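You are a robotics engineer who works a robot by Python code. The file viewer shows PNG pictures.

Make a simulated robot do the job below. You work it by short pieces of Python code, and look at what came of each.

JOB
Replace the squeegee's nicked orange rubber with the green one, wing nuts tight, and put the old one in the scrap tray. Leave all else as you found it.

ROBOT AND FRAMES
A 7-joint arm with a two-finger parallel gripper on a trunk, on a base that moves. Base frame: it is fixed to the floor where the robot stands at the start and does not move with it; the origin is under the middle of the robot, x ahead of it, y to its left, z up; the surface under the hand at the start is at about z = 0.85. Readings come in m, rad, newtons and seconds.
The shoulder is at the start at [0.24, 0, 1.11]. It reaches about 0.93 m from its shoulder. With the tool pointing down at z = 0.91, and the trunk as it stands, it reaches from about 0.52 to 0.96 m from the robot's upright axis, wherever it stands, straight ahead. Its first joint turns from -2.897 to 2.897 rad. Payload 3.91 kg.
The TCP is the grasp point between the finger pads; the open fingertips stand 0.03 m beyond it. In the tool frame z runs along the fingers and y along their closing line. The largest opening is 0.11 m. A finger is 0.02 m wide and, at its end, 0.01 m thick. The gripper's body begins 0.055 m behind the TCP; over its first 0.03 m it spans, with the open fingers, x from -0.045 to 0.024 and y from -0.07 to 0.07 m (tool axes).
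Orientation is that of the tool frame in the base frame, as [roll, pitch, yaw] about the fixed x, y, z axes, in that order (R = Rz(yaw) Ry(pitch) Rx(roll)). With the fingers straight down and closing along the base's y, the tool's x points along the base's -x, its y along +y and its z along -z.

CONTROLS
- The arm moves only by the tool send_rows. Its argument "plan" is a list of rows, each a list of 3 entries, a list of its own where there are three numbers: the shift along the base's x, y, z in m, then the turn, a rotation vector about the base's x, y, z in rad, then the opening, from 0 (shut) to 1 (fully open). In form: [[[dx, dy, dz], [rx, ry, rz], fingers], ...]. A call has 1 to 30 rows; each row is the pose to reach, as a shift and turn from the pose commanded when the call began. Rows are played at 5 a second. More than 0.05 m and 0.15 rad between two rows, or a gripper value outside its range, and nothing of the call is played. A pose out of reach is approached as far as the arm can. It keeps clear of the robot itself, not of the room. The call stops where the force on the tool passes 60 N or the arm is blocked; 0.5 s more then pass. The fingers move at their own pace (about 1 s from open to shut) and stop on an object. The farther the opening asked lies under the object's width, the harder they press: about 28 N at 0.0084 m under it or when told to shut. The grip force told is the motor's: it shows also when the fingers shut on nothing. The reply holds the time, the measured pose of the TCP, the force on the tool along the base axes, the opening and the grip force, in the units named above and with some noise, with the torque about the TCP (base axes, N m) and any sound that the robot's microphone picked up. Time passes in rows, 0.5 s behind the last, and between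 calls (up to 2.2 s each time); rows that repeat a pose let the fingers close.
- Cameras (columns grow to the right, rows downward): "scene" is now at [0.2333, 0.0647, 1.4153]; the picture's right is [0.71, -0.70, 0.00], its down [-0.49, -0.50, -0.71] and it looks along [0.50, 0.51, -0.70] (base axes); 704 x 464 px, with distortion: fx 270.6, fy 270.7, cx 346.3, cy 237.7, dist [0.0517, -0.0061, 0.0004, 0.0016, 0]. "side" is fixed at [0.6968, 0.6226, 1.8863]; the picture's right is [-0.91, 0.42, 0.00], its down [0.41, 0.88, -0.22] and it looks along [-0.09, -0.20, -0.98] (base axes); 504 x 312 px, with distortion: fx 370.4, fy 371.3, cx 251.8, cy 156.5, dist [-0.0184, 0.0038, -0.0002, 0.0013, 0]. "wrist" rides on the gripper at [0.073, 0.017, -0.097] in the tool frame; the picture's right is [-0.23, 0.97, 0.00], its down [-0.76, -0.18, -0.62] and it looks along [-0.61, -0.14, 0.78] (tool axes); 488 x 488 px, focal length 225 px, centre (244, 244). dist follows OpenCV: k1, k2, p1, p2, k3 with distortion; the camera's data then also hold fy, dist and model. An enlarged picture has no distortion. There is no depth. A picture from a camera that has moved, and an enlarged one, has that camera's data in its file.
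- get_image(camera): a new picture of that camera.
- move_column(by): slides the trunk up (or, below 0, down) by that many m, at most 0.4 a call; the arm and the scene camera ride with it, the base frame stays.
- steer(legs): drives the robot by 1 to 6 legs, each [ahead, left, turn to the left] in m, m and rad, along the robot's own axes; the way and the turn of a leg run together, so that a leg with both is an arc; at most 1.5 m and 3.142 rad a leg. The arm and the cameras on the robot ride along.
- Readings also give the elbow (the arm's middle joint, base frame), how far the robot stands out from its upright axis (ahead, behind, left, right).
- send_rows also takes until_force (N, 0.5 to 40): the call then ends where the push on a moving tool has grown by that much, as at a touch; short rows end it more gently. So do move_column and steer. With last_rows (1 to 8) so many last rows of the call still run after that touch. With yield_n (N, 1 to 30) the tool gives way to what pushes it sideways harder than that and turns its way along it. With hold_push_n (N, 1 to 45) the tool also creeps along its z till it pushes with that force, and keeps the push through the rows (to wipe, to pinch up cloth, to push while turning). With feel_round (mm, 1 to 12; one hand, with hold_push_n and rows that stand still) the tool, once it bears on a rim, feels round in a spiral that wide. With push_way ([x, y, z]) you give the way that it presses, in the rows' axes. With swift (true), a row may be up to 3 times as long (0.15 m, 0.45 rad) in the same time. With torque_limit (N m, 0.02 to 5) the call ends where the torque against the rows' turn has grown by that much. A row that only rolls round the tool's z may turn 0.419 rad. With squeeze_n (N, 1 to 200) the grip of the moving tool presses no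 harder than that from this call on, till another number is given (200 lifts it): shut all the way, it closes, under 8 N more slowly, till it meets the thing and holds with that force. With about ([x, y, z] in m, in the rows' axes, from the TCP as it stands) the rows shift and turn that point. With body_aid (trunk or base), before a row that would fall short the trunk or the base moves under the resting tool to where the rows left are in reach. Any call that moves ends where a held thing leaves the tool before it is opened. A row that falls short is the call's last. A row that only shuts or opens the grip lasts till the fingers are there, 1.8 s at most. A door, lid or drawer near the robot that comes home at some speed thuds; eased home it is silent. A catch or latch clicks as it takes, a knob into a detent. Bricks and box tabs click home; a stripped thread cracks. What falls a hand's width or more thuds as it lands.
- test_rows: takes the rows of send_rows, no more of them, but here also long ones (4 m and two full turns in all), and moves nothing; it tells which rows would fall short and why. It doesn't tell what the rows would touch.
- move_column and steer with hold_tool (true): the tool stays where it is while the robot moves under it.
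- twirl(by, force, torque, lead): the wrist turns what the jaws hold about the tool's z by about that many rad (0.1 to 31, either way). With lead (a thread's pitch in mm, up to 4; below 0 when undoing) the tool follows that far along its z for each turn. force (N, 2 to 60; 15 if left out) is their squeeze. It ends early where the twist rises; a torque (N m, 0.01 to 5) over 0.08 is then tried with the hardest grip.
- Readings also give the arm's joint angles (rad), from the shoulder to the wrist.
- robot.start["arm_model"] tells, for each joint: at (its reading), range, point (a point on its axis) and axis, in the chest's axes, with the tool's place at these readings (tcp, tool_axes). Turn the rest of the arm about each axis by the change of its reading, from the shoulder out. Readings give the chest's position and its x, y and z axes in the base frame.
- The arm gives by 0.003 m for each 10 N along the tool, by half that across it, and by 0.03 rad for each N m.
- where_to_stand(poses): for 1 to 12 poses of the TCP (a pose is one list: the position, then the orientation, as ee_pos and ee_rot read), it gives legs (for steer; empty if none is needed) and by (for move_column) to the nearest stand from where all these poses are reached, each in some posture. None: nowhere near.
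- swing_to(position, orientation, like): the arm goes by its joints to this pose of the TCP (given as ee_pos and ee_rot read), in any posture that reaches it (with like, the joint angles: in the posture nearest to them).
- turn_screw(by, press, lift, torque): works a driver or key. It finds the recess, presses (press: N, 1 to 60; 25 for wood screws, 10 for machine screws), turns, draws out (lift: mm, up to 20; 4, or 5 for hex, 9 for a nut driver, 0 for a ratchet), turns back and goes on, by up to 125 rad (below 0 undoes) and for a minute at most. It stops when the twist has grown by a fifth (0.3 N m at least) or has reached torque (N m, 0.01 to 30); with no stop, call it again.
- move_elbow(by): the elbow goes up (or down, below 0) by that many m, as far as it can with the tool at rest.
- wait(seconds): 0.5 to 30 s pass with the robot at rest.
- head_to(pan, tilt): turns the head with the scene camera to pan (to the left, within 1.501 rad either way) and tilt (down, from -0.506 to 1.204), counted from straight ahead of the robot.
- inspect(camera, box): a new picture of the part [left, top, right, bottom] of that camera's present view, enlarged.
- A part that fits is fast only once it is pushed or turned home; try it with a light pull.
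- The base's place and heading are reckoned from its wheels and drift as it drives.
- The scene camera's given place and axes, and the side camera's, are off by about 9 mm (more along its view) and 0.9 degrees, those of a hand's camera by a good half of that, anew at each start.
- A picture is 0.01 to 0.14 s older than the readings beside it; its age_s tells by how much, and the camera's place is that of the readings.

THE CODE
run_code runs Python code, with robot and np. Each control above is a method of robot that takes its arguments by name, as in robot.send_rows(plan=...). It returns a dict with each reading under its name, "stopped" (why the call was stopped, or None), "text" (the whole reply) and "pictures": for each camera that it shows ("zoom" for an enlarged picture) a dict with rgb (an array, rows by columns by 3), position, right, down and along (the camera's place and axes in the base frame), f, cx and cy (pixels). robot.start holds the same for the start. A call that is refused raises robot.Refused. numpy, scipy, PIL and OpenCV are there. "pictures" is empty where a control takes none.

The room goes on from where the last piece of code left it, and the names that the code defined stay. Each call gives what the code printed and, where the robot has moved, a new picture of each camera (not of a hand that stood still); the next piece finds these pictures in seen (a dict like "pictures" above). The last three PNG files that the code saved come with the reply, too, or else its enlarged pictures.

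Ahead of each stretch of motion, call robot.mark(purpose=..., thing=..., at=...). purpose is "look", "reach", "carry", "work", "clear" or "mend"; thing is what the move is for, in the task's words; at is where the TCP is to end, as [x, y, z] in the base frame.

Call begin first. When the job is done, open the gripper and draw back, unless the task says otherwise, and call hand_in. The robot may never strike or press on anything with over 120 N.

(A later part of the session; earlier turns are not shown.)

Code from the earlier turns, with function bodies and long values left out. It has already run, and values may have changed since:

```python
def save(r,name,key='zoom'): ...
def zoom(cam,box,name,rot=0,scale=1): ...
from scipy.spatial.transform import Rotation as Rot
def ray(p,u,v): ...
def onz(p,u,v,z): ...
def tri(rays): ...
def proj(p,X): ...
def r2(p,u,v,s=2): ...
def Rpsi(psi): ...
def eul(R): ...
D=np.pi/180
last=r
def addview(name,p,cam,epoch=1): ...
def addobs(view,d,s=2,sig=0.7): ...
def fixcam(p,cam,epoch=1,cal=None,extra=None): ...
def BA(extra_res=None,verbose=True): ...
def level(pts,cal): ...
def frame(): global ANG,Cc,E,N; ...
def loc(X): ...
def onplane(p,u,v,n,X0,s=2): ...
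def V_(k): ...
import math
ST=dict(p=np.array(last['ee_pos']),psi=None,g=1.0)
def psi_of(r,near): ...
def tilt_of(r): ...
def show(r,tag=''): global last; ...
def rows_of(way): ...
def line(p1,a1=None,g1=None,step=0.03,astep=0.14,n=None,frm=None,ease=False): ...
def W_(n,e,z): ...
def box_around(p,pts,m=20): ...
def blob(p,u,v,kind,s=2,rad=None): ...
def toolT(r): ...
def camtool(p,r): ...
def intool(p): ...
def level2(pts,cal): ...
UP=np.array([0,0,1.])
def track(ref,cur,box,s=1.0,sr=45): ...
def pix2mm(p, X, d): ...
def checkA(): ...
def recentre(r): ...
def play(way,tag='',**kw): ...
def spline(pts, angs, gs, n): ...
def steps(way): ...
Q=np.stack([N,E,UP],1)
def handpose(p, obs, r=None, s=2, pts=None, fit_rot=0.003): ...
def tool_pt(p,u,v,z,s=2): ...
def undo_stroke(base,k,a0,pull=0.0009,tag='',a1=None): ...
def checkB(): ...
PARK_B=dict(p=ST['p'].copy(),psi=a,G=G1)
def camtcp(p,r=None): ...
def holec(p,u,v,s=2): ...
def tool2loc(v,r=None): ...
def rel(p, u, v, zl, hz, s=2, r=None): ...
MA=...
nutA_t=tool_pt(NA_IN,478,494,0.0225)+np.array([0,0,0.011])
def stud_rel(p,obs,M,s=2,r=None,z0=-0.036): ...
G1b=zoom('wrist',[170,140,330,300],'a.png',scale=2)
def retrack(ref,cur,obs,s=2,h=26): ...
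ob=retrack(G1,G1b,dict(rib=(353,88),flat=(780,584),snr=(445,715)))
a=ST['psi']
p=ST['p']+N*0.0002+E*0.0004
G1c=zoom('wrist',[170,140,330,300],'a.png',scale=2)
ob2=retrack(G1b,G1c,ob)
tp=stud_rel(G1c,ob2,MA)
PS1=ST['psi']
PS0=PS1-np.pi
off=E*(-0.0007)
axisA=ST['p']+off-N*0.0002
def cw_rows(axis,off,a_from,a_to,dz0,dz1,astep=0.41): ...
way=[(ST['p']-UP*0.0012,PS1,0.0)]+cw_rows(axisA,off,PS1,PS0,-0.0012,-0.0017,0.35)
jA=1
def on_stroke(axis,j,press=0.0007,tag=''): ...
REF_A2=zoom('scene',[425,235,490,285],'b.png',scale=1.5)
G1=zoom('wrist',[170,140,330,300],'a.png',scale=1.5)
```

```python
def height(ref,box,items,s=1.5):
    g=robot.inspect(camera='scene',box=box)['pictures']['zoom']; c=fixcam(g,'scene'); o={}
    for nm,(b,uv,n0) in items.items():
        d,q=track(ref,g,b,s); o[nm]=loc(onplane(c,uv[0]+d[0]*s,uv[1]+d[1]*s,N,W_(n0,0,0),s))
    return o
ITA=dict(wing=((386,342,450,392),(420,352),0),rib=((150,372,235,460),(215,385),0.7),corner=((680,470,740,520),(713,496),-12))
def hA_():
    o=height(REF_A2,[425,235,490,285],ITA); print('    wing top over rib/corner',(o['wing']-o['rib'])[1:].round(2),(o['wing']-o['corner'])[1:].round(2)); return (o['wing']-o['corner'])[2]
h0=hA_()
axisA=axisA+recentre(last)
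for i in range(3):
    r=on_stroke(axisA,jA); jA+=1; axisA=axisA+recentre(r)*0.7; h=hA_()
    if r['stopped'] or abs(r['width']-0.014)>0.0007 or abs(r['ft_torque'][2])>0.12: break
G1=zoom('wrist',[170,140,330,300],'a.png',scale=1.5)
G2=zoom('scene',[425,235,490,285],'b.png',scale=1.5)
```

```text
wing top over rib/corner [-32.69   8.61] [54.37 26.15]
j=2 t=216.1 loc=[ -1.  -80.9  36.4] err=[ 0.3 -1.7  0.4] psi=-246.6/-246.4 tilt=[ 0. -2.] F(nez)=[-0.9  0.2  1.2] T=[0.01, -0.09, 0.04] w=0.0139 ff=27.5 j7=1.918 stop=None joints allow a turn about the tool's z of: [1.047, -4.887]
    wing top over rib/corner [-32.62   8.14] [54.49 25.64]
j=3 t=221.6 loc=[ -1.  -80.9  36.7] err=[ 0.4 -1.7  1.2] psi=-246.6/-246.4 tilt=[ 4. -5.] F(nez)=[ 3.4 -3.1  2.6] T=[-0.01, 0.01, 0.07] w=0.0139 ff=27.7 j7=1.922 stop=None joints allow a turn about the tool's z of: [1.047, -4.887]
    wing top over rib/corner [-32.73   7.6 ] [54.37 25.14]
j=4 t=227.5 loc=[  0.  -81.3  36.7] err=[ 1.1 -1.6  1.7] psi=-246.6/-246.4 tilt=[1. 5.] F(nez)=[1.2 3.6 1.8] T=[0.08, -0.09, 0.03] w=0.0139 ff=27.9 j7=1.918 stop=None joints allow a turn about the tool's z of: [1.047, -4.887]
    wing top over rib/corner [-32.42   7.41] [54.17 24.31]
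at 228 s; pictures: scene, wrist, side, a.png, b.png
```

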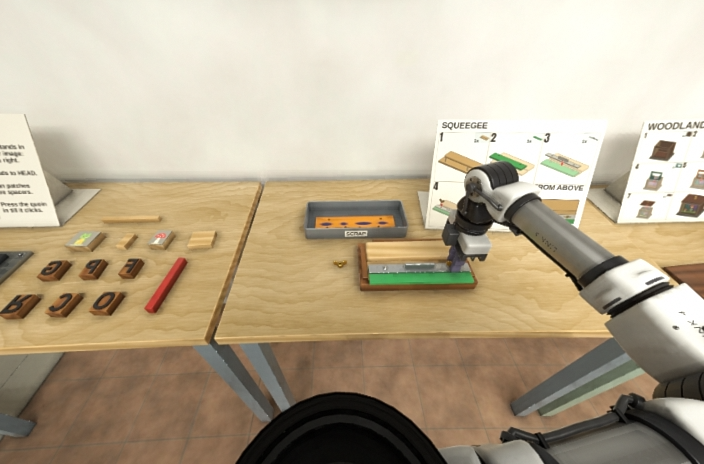

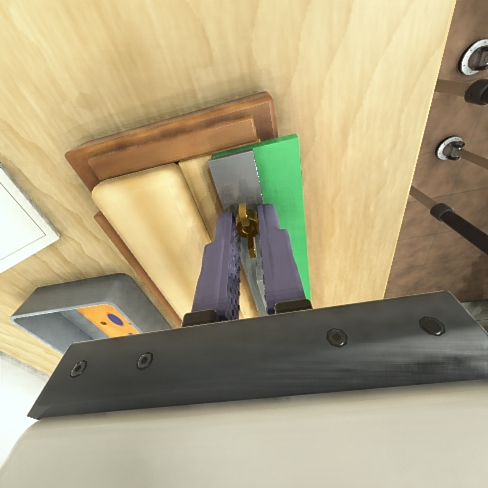

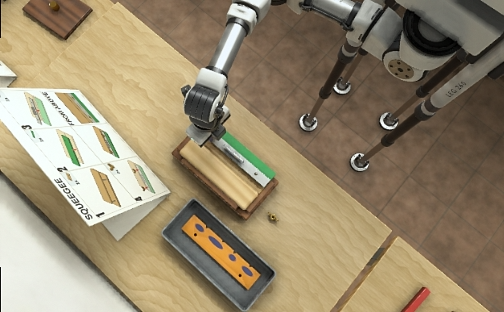

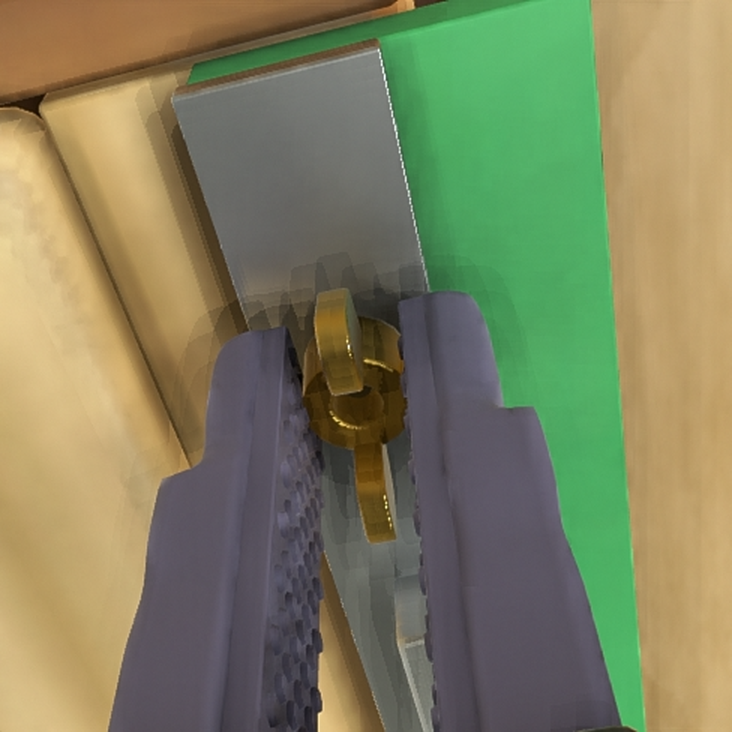

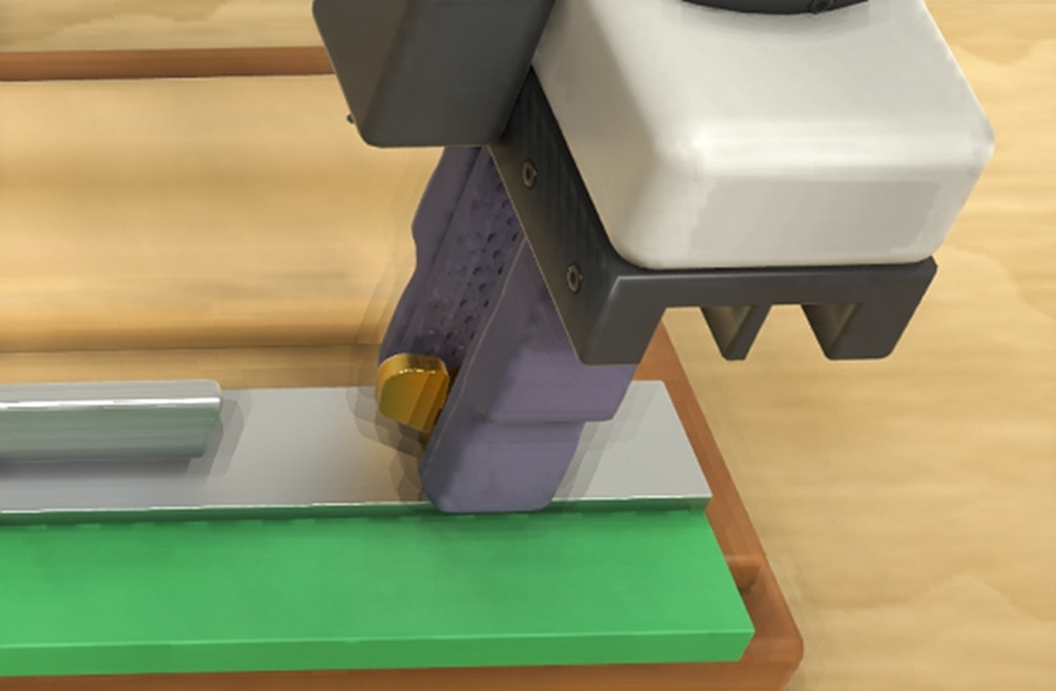

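```python
while jA<7:
    r=on_stroke(axisA,jA,press=0.0002); jA+=1; axisA=axisA+recentre(r)*0.5; h=hA_()
    if r['stopped'] or abs(r['width']-0.014)>0.0007 or abs(r['ft_torque'][2])>0.12: break
def regrip(axis,j,a1):
    p=axis-UP*0.0005*j
    way=[(ST['p'].copy(),ST['psi'],0.42)]
    way+=line(p,a1,0.42,astep=0.41,frm=way[-1])
    way+=[(p,a1,0.0)]
    return play(way,'regrip')
def turn_lim(a_to,lim,astep=0.3,tag='turn'):
    p0=ST['p'].copy(); a0=ST['psi']
    way=line(p0-UP*0.001*abs(a_to-a0)/(2*np.pi),a_to,0.0,astep=astep)
    r=play(way,tag,torque_limit=lim)
    if r['stopped']: ST['p']=p0-UP*0.001*abs(ST['psi']-a0)/(2*np.pi)
    return r
if jA==7 and not r['stopped']:
    regrip(axisA,jA,PS1); r=turn_lim(PS0,0.15,tag='j=8'); 
    if not r['stopped']: jA+=1; hA_()
G1=zoom('wrist',[170,140,330,300],'a.png',scale=1.5)
G2=zoom('scene',[425,235,490,285],'b.png',scale=1.5)
```

```text
j=5 t=233.2 loc=[ -1.5 -81.9  36.4] err=[-0.  -3.   1.4] psi=-246.9/-246.4 tilt=[ 0. -4.] F(nez)=[-1.6 -4.8  0.1] T=[-0.02, -0.02, 0.08] w=0.0139 ff=27.7 j7=1.922 stop=None joints allow a turn about the tool's z of: [1.047, -4.887]
    wing top over rib/corner [-32.52   6.87] [54.31 24.1 ]
j=6 t=238.9 loc=[ -1.  -79.5  34.7] err=[-0.5 -0.3  0.2] psi=-246.9/-246.4 tilt=[-1.  1.] F(nez)=[-1.1  2.4  0.7] T=[0.1, 0.05, 0.04] w=0.0139 ff=27.3 j7=1.918 stop=None joints allow a turn about the tool's z of: [1.047, -4.887]
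    wing top over rib/corner [-32.25   6.51] [54.67 23.96]
j=7 t=244.2 loc=[ -1.  -79.5  34.2] err=[-0.4 -0.4  0.2] psi=-246.5/-246.4 tilt=[-4.  4.] F(nez)=[ 0.4 -0.6  0.5] T=[0.0, 0.03, 0.04] w=0.0139 ff=27.9 j7=1.913 stop=None joints allow a turn about the tool's z of: [1.047, -4.887]
    wing top over rib/corner [-32.32   6.14] [54.71 23.62]
regrip t=247.9 loc=[ -0.6 -79.9  34.5] err=[ 0.  -0.6  0.3] psi=-66.5/-66.4 tilt=[ 2. -1.] F(nez)=[-0.2  0.4 -0.6] T=[0.02, 0.04, -0.02] w=0.0139 ff=28.5 j7=-1.229 stop=None joints allow a turn about the tool's z of: [4.189, -1.745]
j=8 t=250.6 loc=[ -0.6 -80.4  34.4] err=[ 0.3 -1.1  0.7] psi=-246.7/-246.4 tilt=[-0. -0.] F(nez)=[ 0.5 -0.  -0.6] T=[0.01, 0.03, 0.11] w=0.0139 ff=28.0 j7=1.92 stop=None joints allow a turn about the tool's z of: [1.047, -4.887]
    wing top over rib/corner [-32.26   5.51] [54.62 22.93]
at 251 s; pictures: scene, wrist, side, a.png, b.png
```

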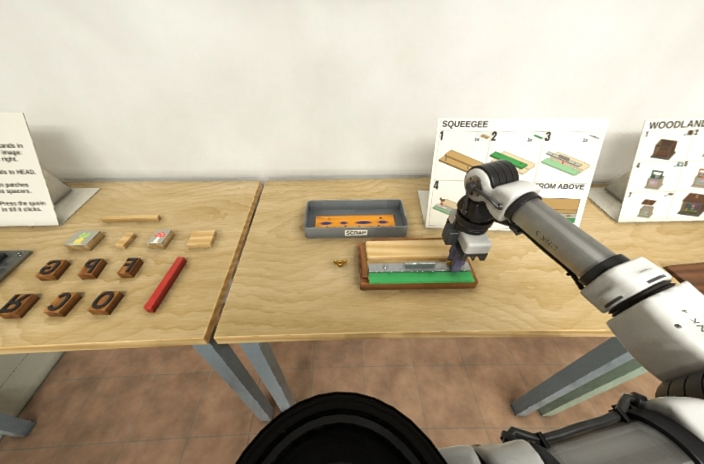

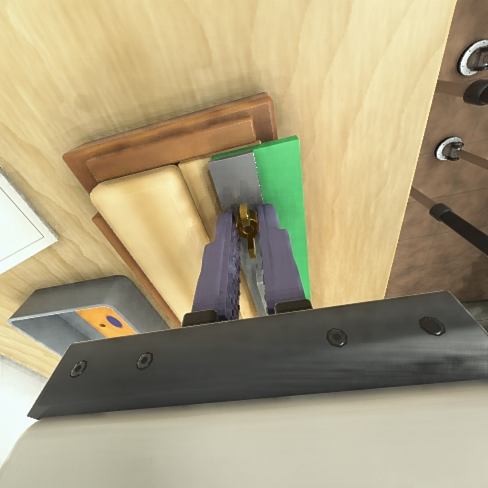

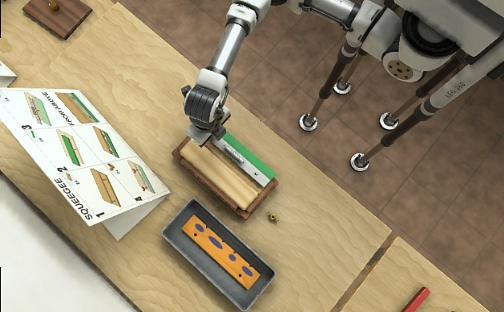

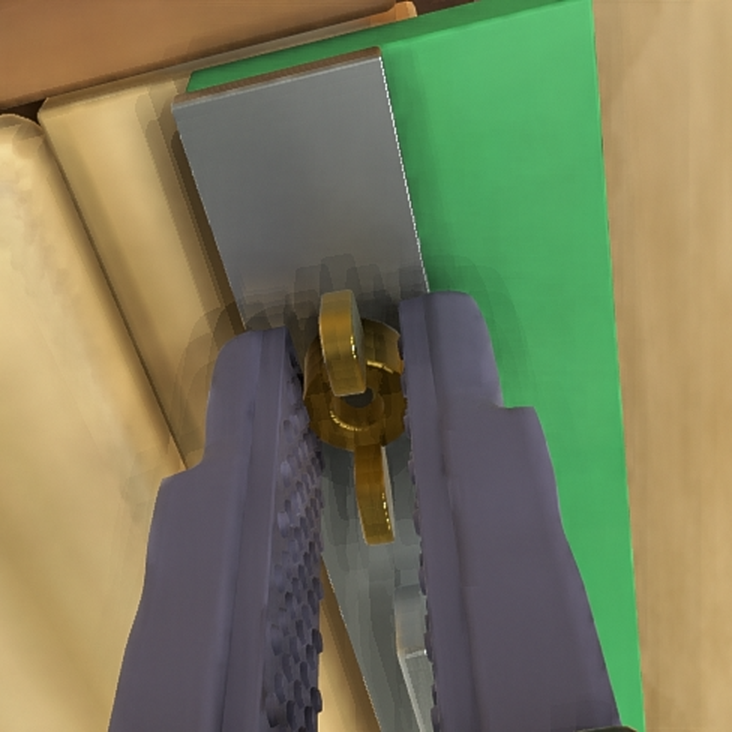

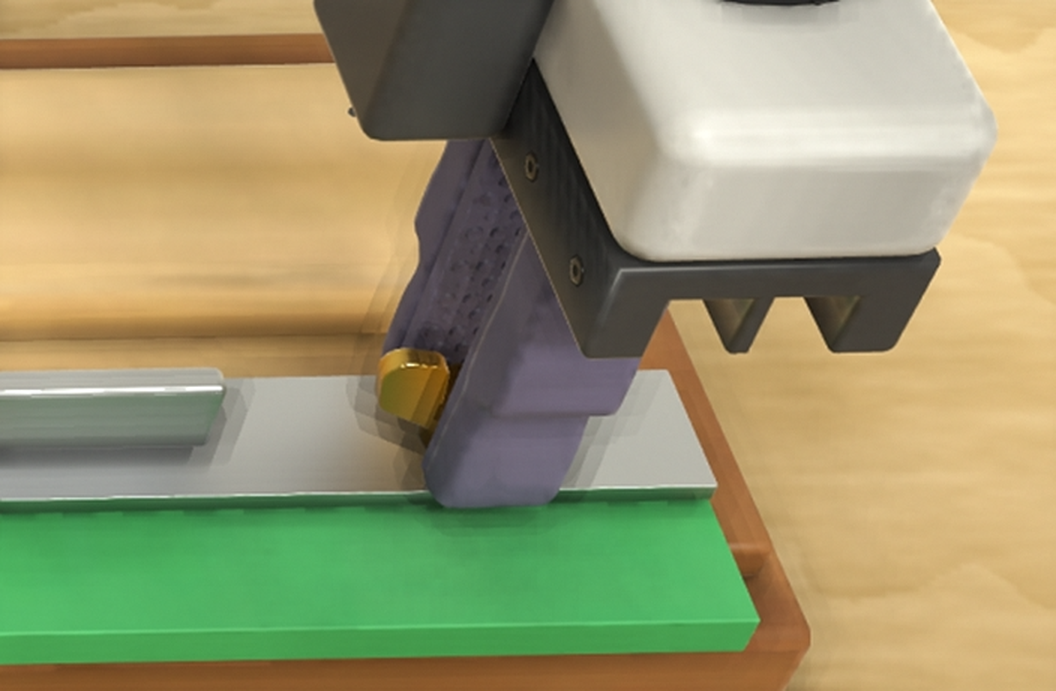

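```python
r=turn_lim(ST['psi']-0.75,0.3,astep=0.1,tag='snug')
G1=zoom('wrist',[170,140,330,300],'a.png',scale=1.5)
G2=zoom('scene',[425,235,490,285],'b.png',scale=1.5)
print(r['text'])
```

```text
snug t=252.8 loc=[ -0.5 -80.8  34.4] err=[ 0.5 -1.4  0.8] psi=-289.2/-289.4 tilt=[-1. -1.] F(nez)=[-2.5 -0.7 -0.3] T=[0.04, 0.06, 0.25] w=0.0132 ff=28.4 j7=2.663 stop=None joints allow a turn about the tool's z of: [0.349, -5.585]
t: 252.8
ee_pos: [0.6614, 0.3136, 0.935]
ee_rot: [3.141, -0.001, -1.906]
contact_force: [-2.0, -1.6, -0.3]
ft_torque: [0.04, 0.06, 0.25]
width: 0.0132
finger_force: 28.4
joint angles: [1.51, 1.569, -1.517, 1.836, -1.559, 1.627, 2.663]
elbow: [0.3743, 0.0924, 1.1194]
joints allow a turn about the tool's z of: [0.349, -5.585]
trunk travel left (down, up): [-0.632, 0.05]
robot x, y, heading: [-0.0419, 0.2964, 0.432]
stands out: [0.706, 0.34, 0.34, 0.417]
chest position: [0.0845, 0.3523, 1.1192]
chest axes: [[0.9097, 0.4152, 0.0001], [-0.4152, 0.9097, 0.0001], [-0.0001, -0.0001, 1.0]]
head pan, tilt: [-0.052, 0.799]
at 253 s; pictures: scene, wrist, side, a.png, b.png
```

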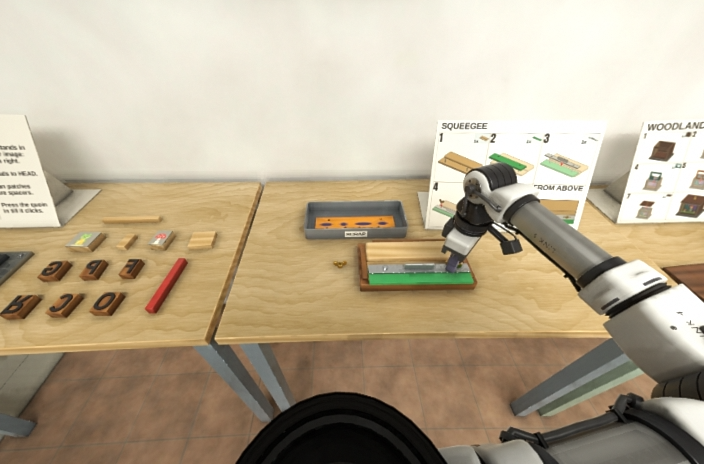

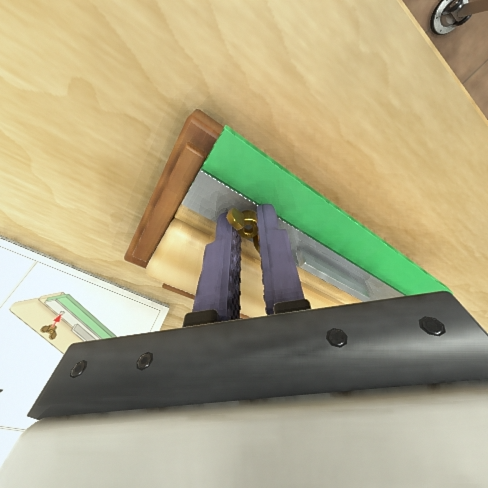

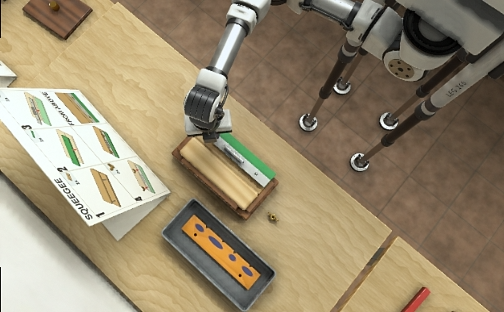

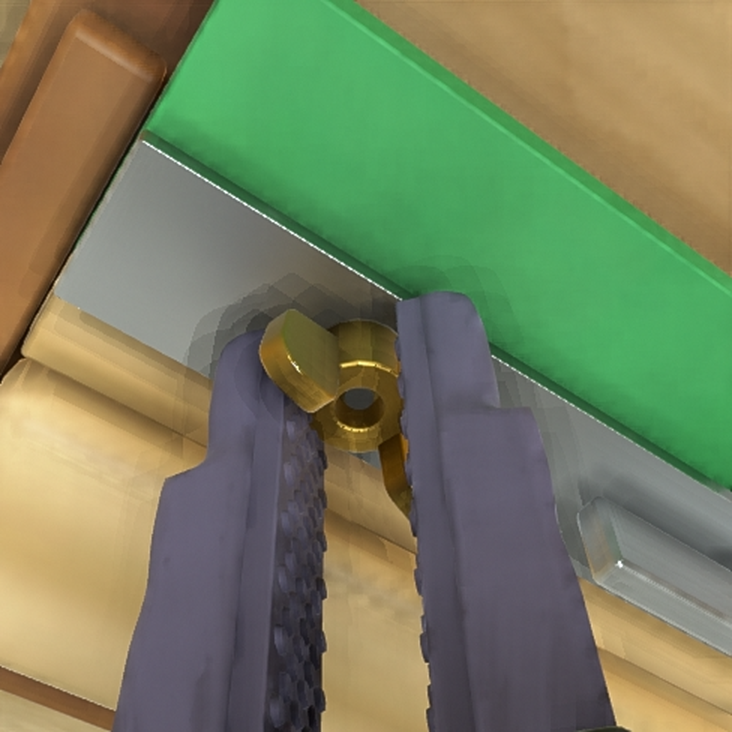

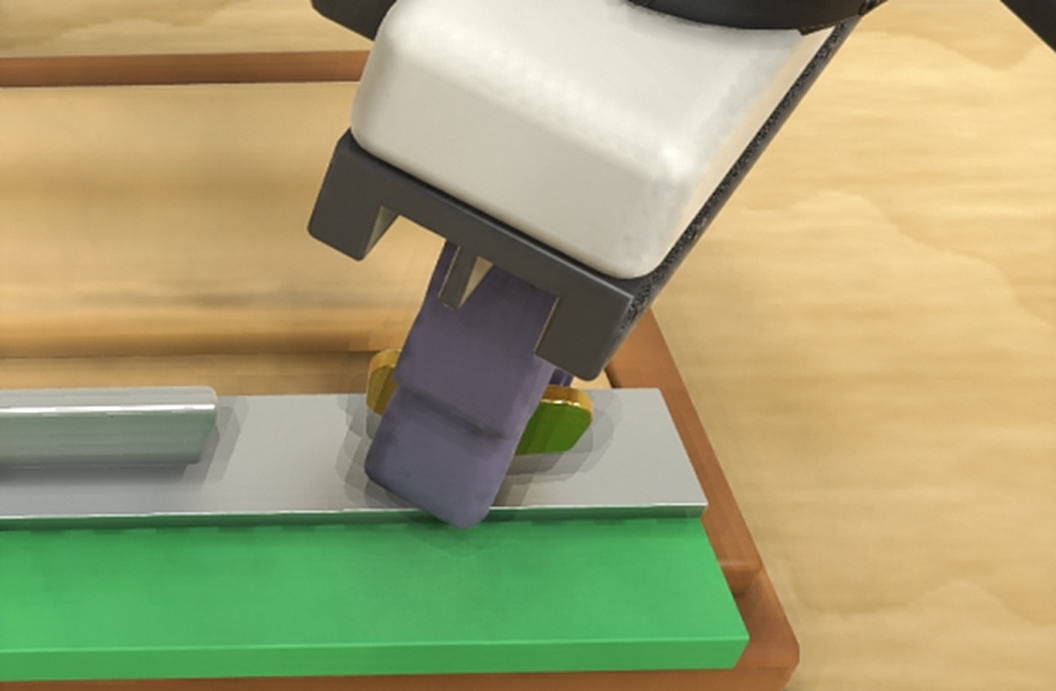

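```python
for i in range(3):
    r=play([(ST['p'].copy(),ST['psi']-0.04,0.0),(ST['p'].copy(),ST['psi']-0.08,0.0)],'tighten')
    if r['ft_torque'][2]>0.55 or r['width']>0.0165 or r['stopped']: break
G1=zoom('wrist',[170,140,330,300],'a.png',scale=1.5)
G2=zoom('scene',[425,235,490,285],'b.png',scale=1.5)
```

```text
tighten t=253.4 loc=[ -0.4 -80.8  34.3] err=[ 0.6 -1.4  0.7] psi=-293.5/-294.0 tilt=[ 0. -1.] F(nez)=[-1.5 -0.4 -0.8] T=[-0.03, -0.02, 0.24] w=0.0132 ff=27.7 j7=2.735 stop=None joints allow a turn about the tool's z of: [0.175, -5.76]
tighten t=254.2 loc=[ -0.9 -80.6  34.4] err=[ 0.1 -1.4  0.8] psi=-298.0/-298.6 tilt=[-2. -3.] F(nez)=[-1.  -2.6 -1. ] T=[-0.01, 0.01, 0.32] w=0.0133 ff=28.6 j7=2.815 stop=None joints allow a turn about the tool's z of: [0.175, -5.76]
tighten t=255.0 loc=[ -0.9 -80.6  34.3] err=[ 0.1 -1.4  0.7] psi=-302.7/-303.2 tilt=[-0. -1.] F(nez)=[ 0.2 -1.   0.2] T=[-0.04, 0.01, 0.38] w=0.0133 ff=28.1 j7=2.897 stop=None joints allow a turn about the tool's z of: [0.175, -5.76]
at 255 s; pictures: scene, wrist, side, a.png, b.png
```

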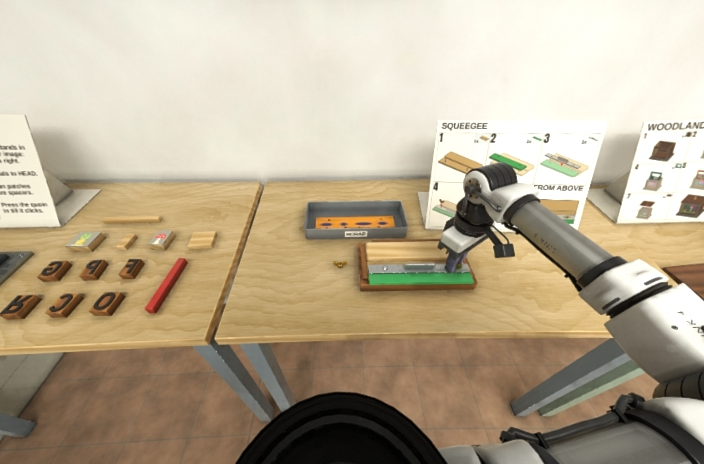

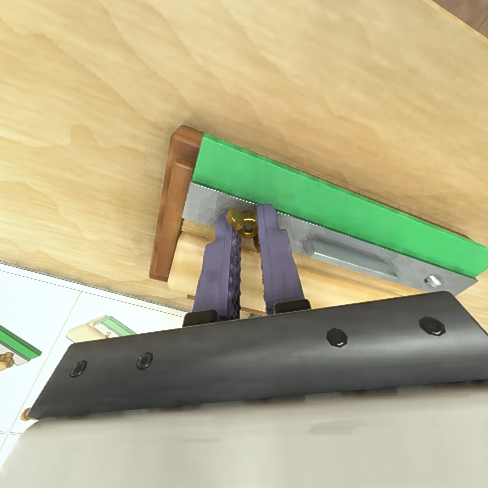

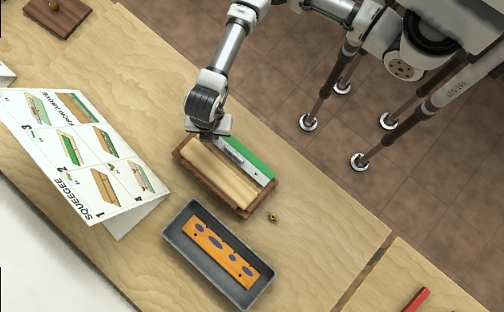

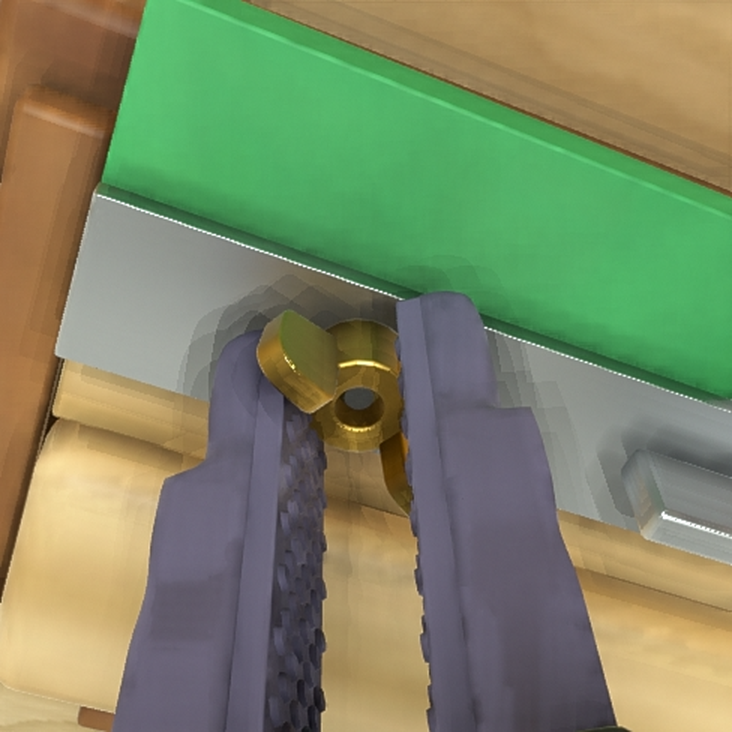

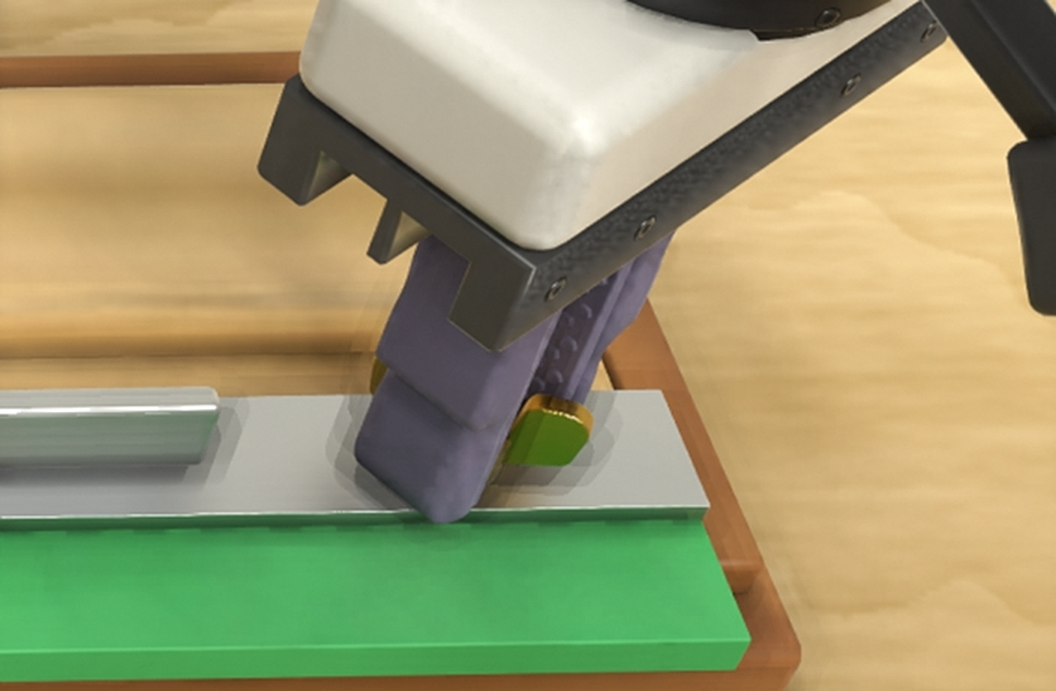

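```python
a=ST['psi']; p0=ST['p'].copy()
robot.mark(purpose='clear',thing='right wing nut',at=W_(0,-80,62).tolist())
r=play([(p0,a,0.32),(p0+UP*0.01,a,0.32),(p0+UP*0.028,a,0.32)],'release')
G2=zoom('scene',[425,235,490,285],'b.png',scale=1.5)
robot.mark(purpose='reach',thing='left wing nut',at=PARK_B['p'].tolist())
a1=PARK_B['psi']-3*D
n=29
pts=[ST['p'],W_(3,-55,76),W_(22,60,80),W_(48,165,62),W_(55,186,32),W_(55,188,8)]
way=spline(pts,[0]*6,[0.3]*6,n)
way=[(p,a+(a1-a)*(i+1)/n,g) for i,(p,_,g) in enumerate(way)]; print(steps(way))
r=play(way+[way[-1]],'overnutB')
G1=zoom('wrist',[170,150,330,290],'a.png',scale=2)
G3=zoom('scene',[355,222,485,300],'c.png',scale=2)
```

```text
release t=256.5 loc=[ -0.8 -81.1  62.7] err=[ 0.4 -1.8  1.1] psi=-303.3/-303.2 tilt=[ 1. -2.] F(nez)=[-0.8 -0.1 -0.3] T=[-0.01, 0.0, 0.0] w=0.0352 ff=0.2 j7=2.904 stop=None joints allow a turn about the tool's z of: [0.0, -5.76]
(29, np.float64(0.0146), np.float64(0.141))
overnutB t=262.7 loc=[ 53.4 186.8   8.1] err=[-1.  -1.8  0.1] psi=-69.5/-69.4 tilt=[ 3. -2.] F(nez)=[0.1 0.5 0.3] T=[0.01, -0.04, -0.01] w=0.0331 ff=0.0 j7=-0.557 stop=None joints allow a turn about the tool's z of: [3.491, -2.443]
at 263 s; pictures: scene, wrist, side, b.png, a.png, c.png
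```

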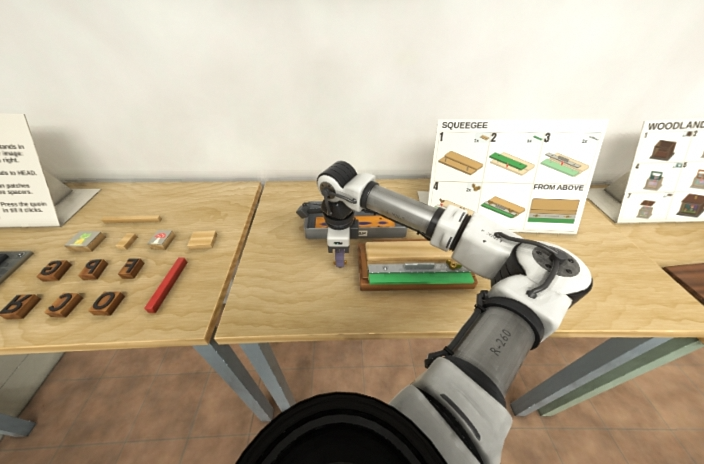

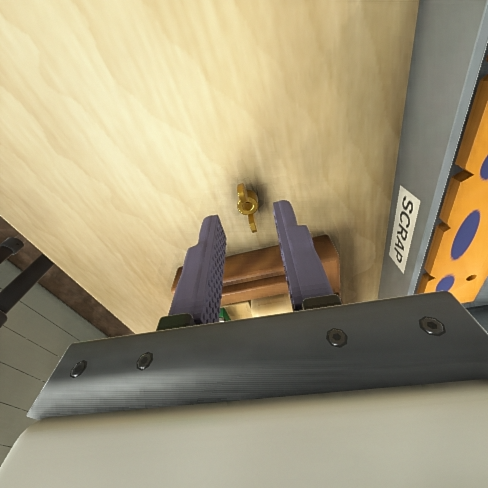

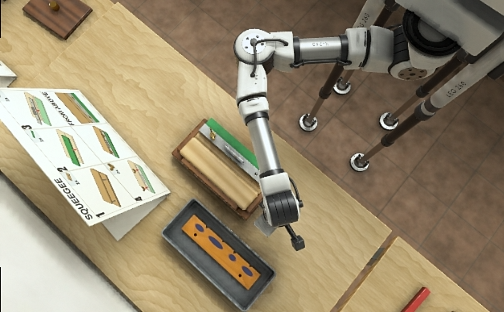

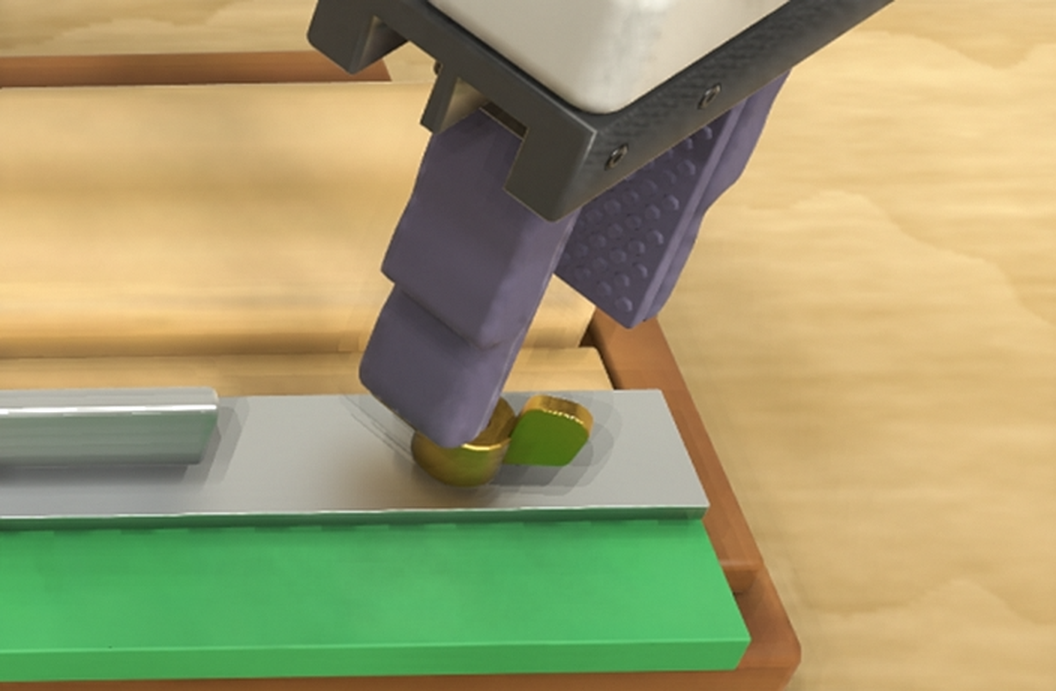

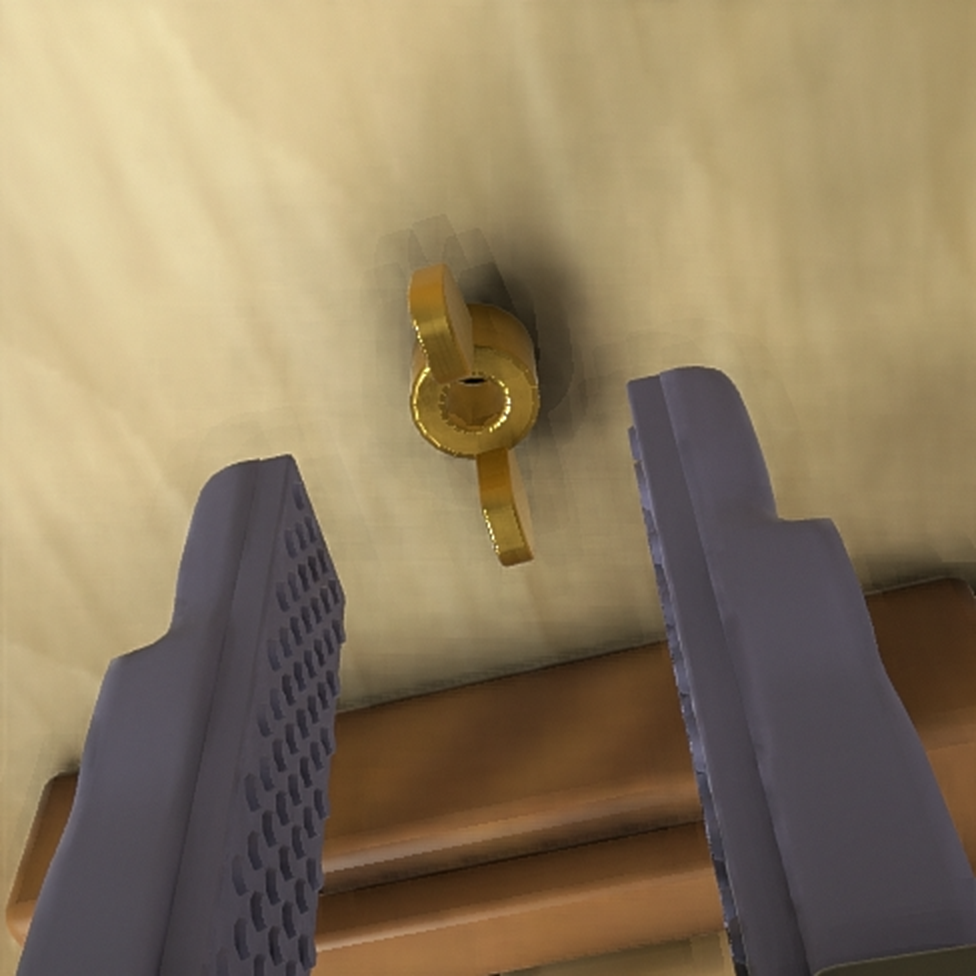

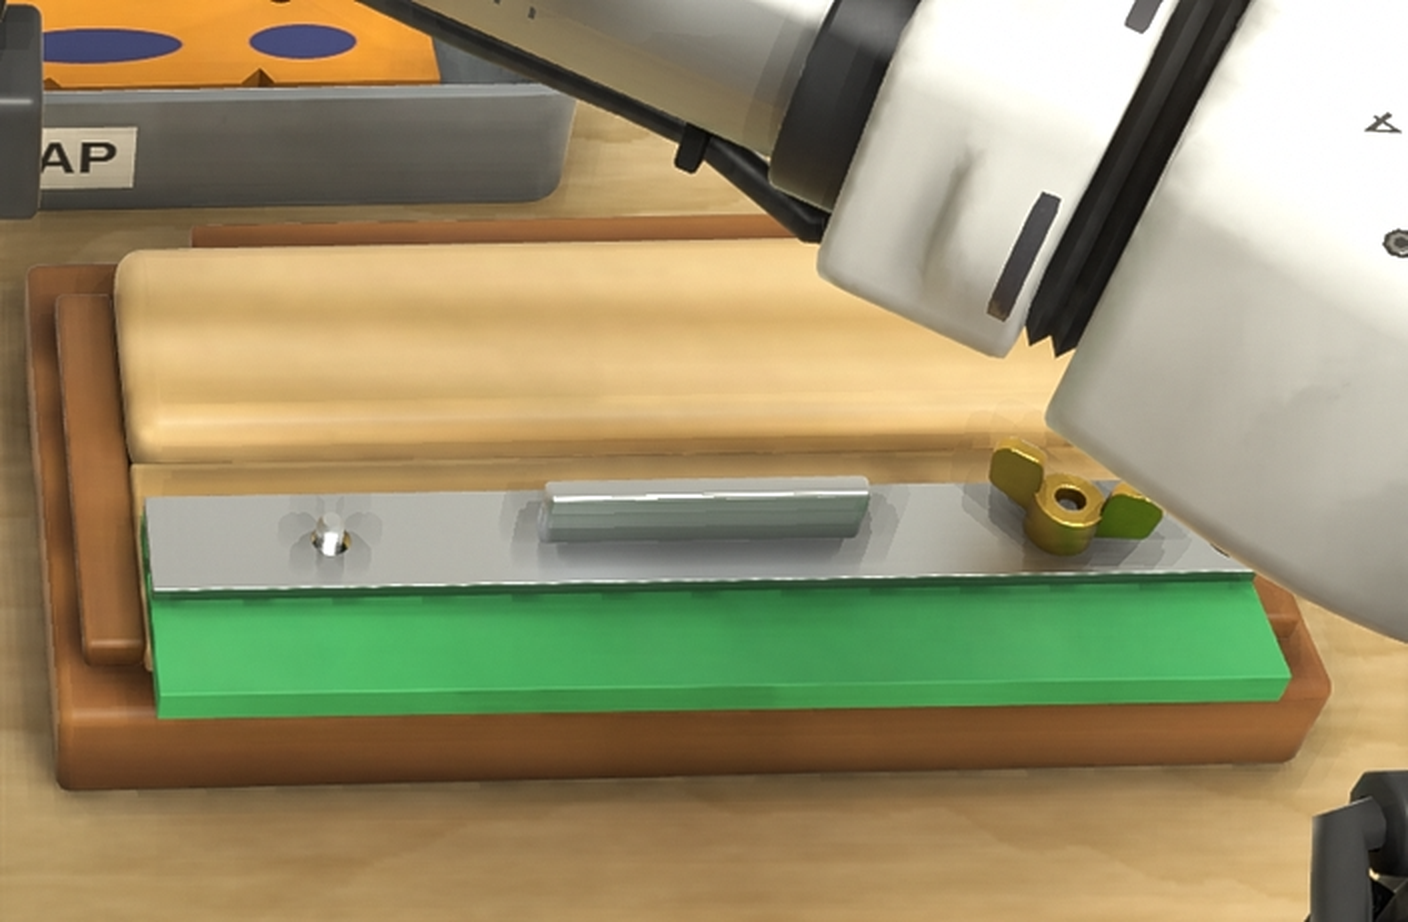

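```python
zt=0.050
v=tool_pt(G1,475,402,zt); q1=tool_pt(G1,428,267,zt-0.006); q2=tool_pt(G1,519,563,zt-0.009); dq=q1-q2; lag=np.arctan2(dq[1],dq[0]); print(v*1000,lag/D)
d=tool2loc(v-np.array([0,0.0003,0.0225])); print(d*1000)
a=ST['psi']-lag; p=ST['p']+Q@d
r=play(line(p,a,0.25,n=5,ease=True)+[(p,a,0.0)],'gripB')
NB_IN=zoom('wrist',[205,185,295,275],'c.png',scale=2)
assert abs(r['width']-0.014)<0.0015
robot.mark(purpose='carry',thing='left wing nut',at=W_(0,80.4,38).tolist())
pts=[ST['p'],W_(54,187,22),W_(44,172,58),W_(16,120,72),W_(1,82,72)]
way=spline(pts,np.linspace(a,PS1,5),[0]*5,9); print(steps(way))
r=play(way+[way[-1]],'nearB')
G1=zoom('wrist',[160,100,340,280],'a.png',scale=2); NEAR_B=G1; rNB=last
```

```text
[ 0.7452  0.6233 50.    ] -2.8107101746364154
[  0.3991   0.6439 -27.5016]
gripB t=264.8 loc=[ 54.2 186.7 -18.1] err=[-0.3 -2.2  1.4] psi=-66.6/-66.6 tilt=[ 1. -5.] F(nez)=[-0.8  0.4  0. ] T=[0.01, 0.0, 0.0] w=0.0138 ff=27.8 j7=-0.611 stop=None joints allow a turn about the tool's z of: [3.665, -2.269]
(9, np.float64(0.027), np.float64(0.001))
nearB t=267.0 loc=[ 1.6 79.1 74.4] err=[ 1.7 -2.4  2.4] psi=-66.6/-66.4 tilt=[ 2. -3.] F(nez)=[ 0.  -0.2  0. ] T=[0.01, 0.01, 0.03] w=0.0138 ff=28.2 j7=-0.785 stop=None joints allow a turn about the tool's z of: [3.84, -2.094]
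at 267 s; pictures: scene, wrist, side, c.png, a.png
```

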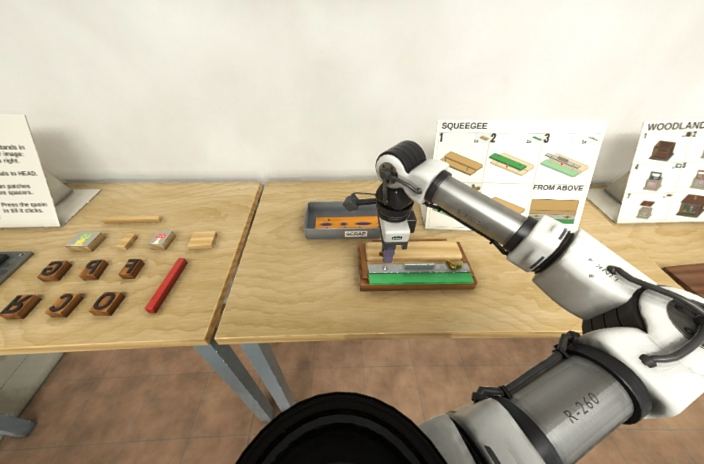

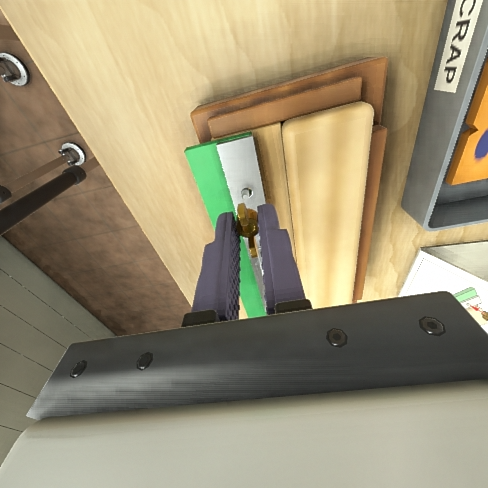

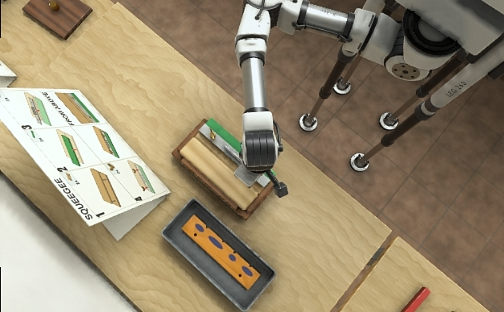

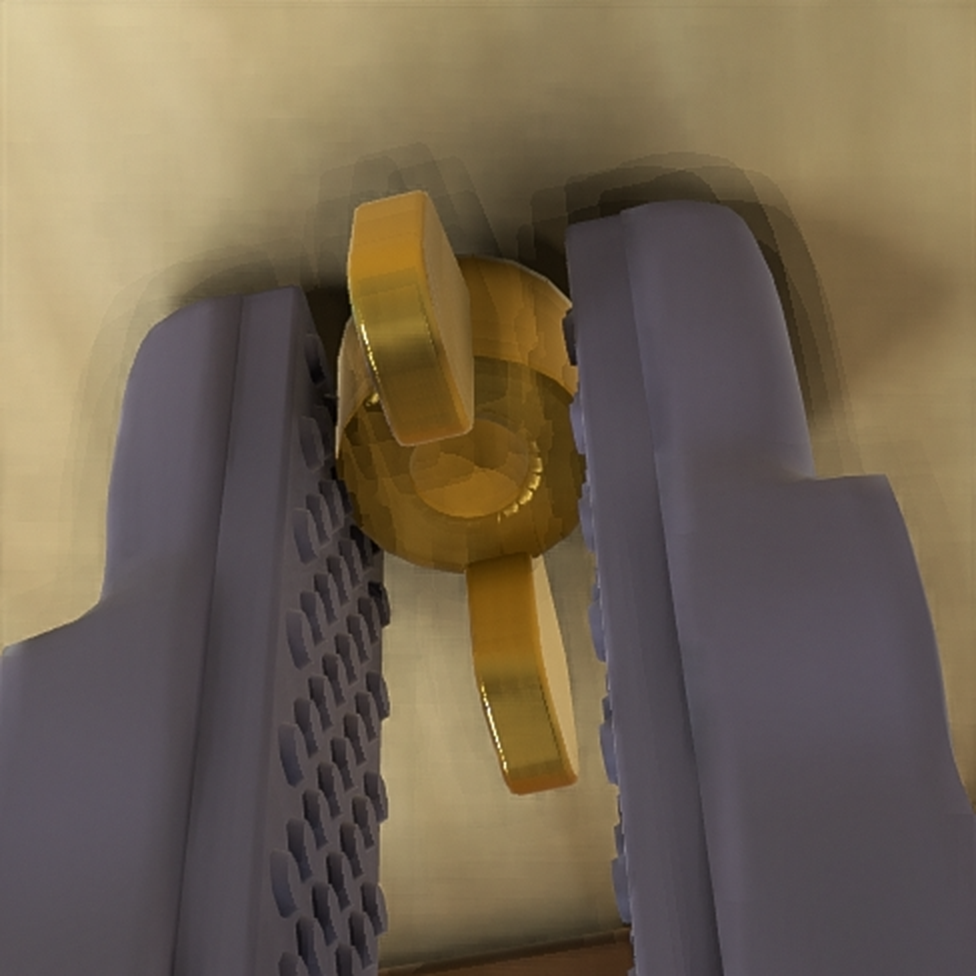

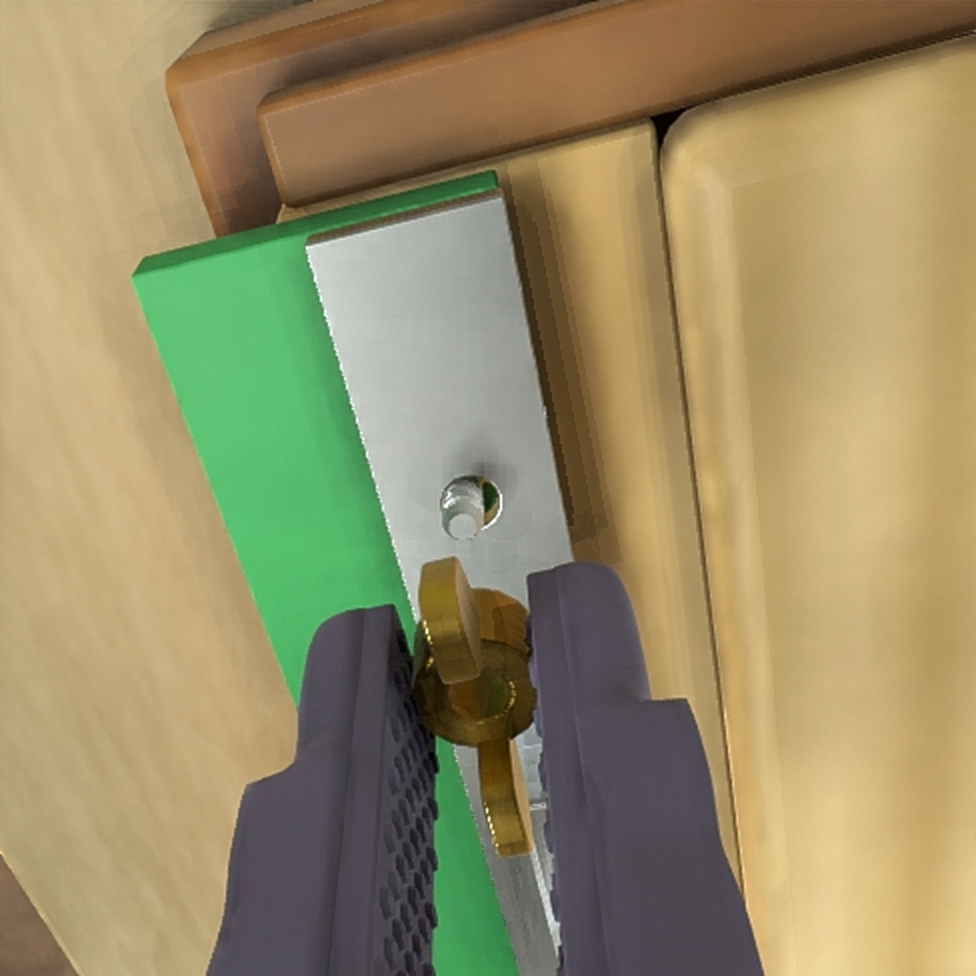

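```python
obB=dict(snl=(307,246),sfl=(505,196),rub=(133,277),flat=(655,122),hole=(471,503),tip=(461,526))
ZL=dict(snl=0,sfl=0,rub=-0.0037,flat=-0.0117,hole=0,tip=0.0088)
for hz in (0.072,0.074,0.076):
    X={k:rel(G1,*v,ZL[k],hz) for k,v in obB.items()}
    print(hz,'width',np.linalg.norm(X['snl']-X['sfl'])*1000,'hole-end',((X['snl']+X['sfl'])/2-X['hole'])*1000,'rub-flat',(X['flat']-X['rub'])[0]*1000,'tip',X['tip']*1000,'tip-hole',(X['tip']-X['hole'])*1000,'flat',(X['flat']-X['tip'])*1000)
hz=0.074
X={k:rel(G1,*v,ZL[k],hz) for k,v in obB.items()}; MB={k:v-X['tip'] for k,v in X.items()}
nutB_t=tool_pt(NB_IN,470,466,0.0228)+np.array([0,0,0.011]); print('nut',nutB_t*1000)
d=X['tip']-tool2loc(nutB_t)+np.array([0,0,0.004]); print(d*1000)
a=ST['psi']; p0=ST['p'].copy()
way=[(p0+Q@(d*np.array([s1,s1,s2])),a,0) for s1,s2 in [(0.5,0.2),(1,0.55),(1,0.85),(1,1),(1,1)]]
r=play(way,'hoverB')
G1b=zoom('wrist',[160,100,340,280],'a.png',scale=2)
G2=zoom('scene',[355,235,420,285],'b.png',scale=1.5)
```

```text
0.072 width 25.68345303629284 hole-end [ 0.4472 39.3814  0.    ] rub-flat 70.20937201112481 tip [ -1.1628   1.2176 -63.2   ] tip-hole [-1.2947  1.1674  8.8   ] flat [ 34.991   39.5528 -20.5   ]
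0.074 width 25.998221591250445 hole-end [ 0.4527 39.8641  0.    ] rub-flat 71.04076454190735 tip [ -1.3799   0.2147 -65.2   ] tip-hole [-1.3222  1.1276  8.8   ] flat [ 35.4166  40.1227 -20.5   ]
0.076 width 26.312990146208058 hole-end [ 0.4581 40.3467  0.    ] rub-flat 71.87215707268987 tip [ -1.597   -0.7883 -67.2   ] tip-hole [-1.3498  1.0878  8.8   ] flat [ 35.8422  40.6925 -20.5   ]
nut [ 0.6102  0.4205 33.8   ]
[ -1.8188  -0.2955 -27.3986]
hoverB t=268.3 loc=[ 0.9 79.4 45.8] err=[ 2.5 -1.5  1.2] psi=-66.6/-66.4 tilt=[ 1. -5.] F(nez)=[0.7 0.2 0.6] T=[-0.03, 0.02, 0.03] w=0.0138 ff=27.9 j7=-0.784 stop=None joints allow a turn about the tool's z of: [3.84, -2.094]
at 268 s; pictures: scene, wrist, side, a.png, b.png
```

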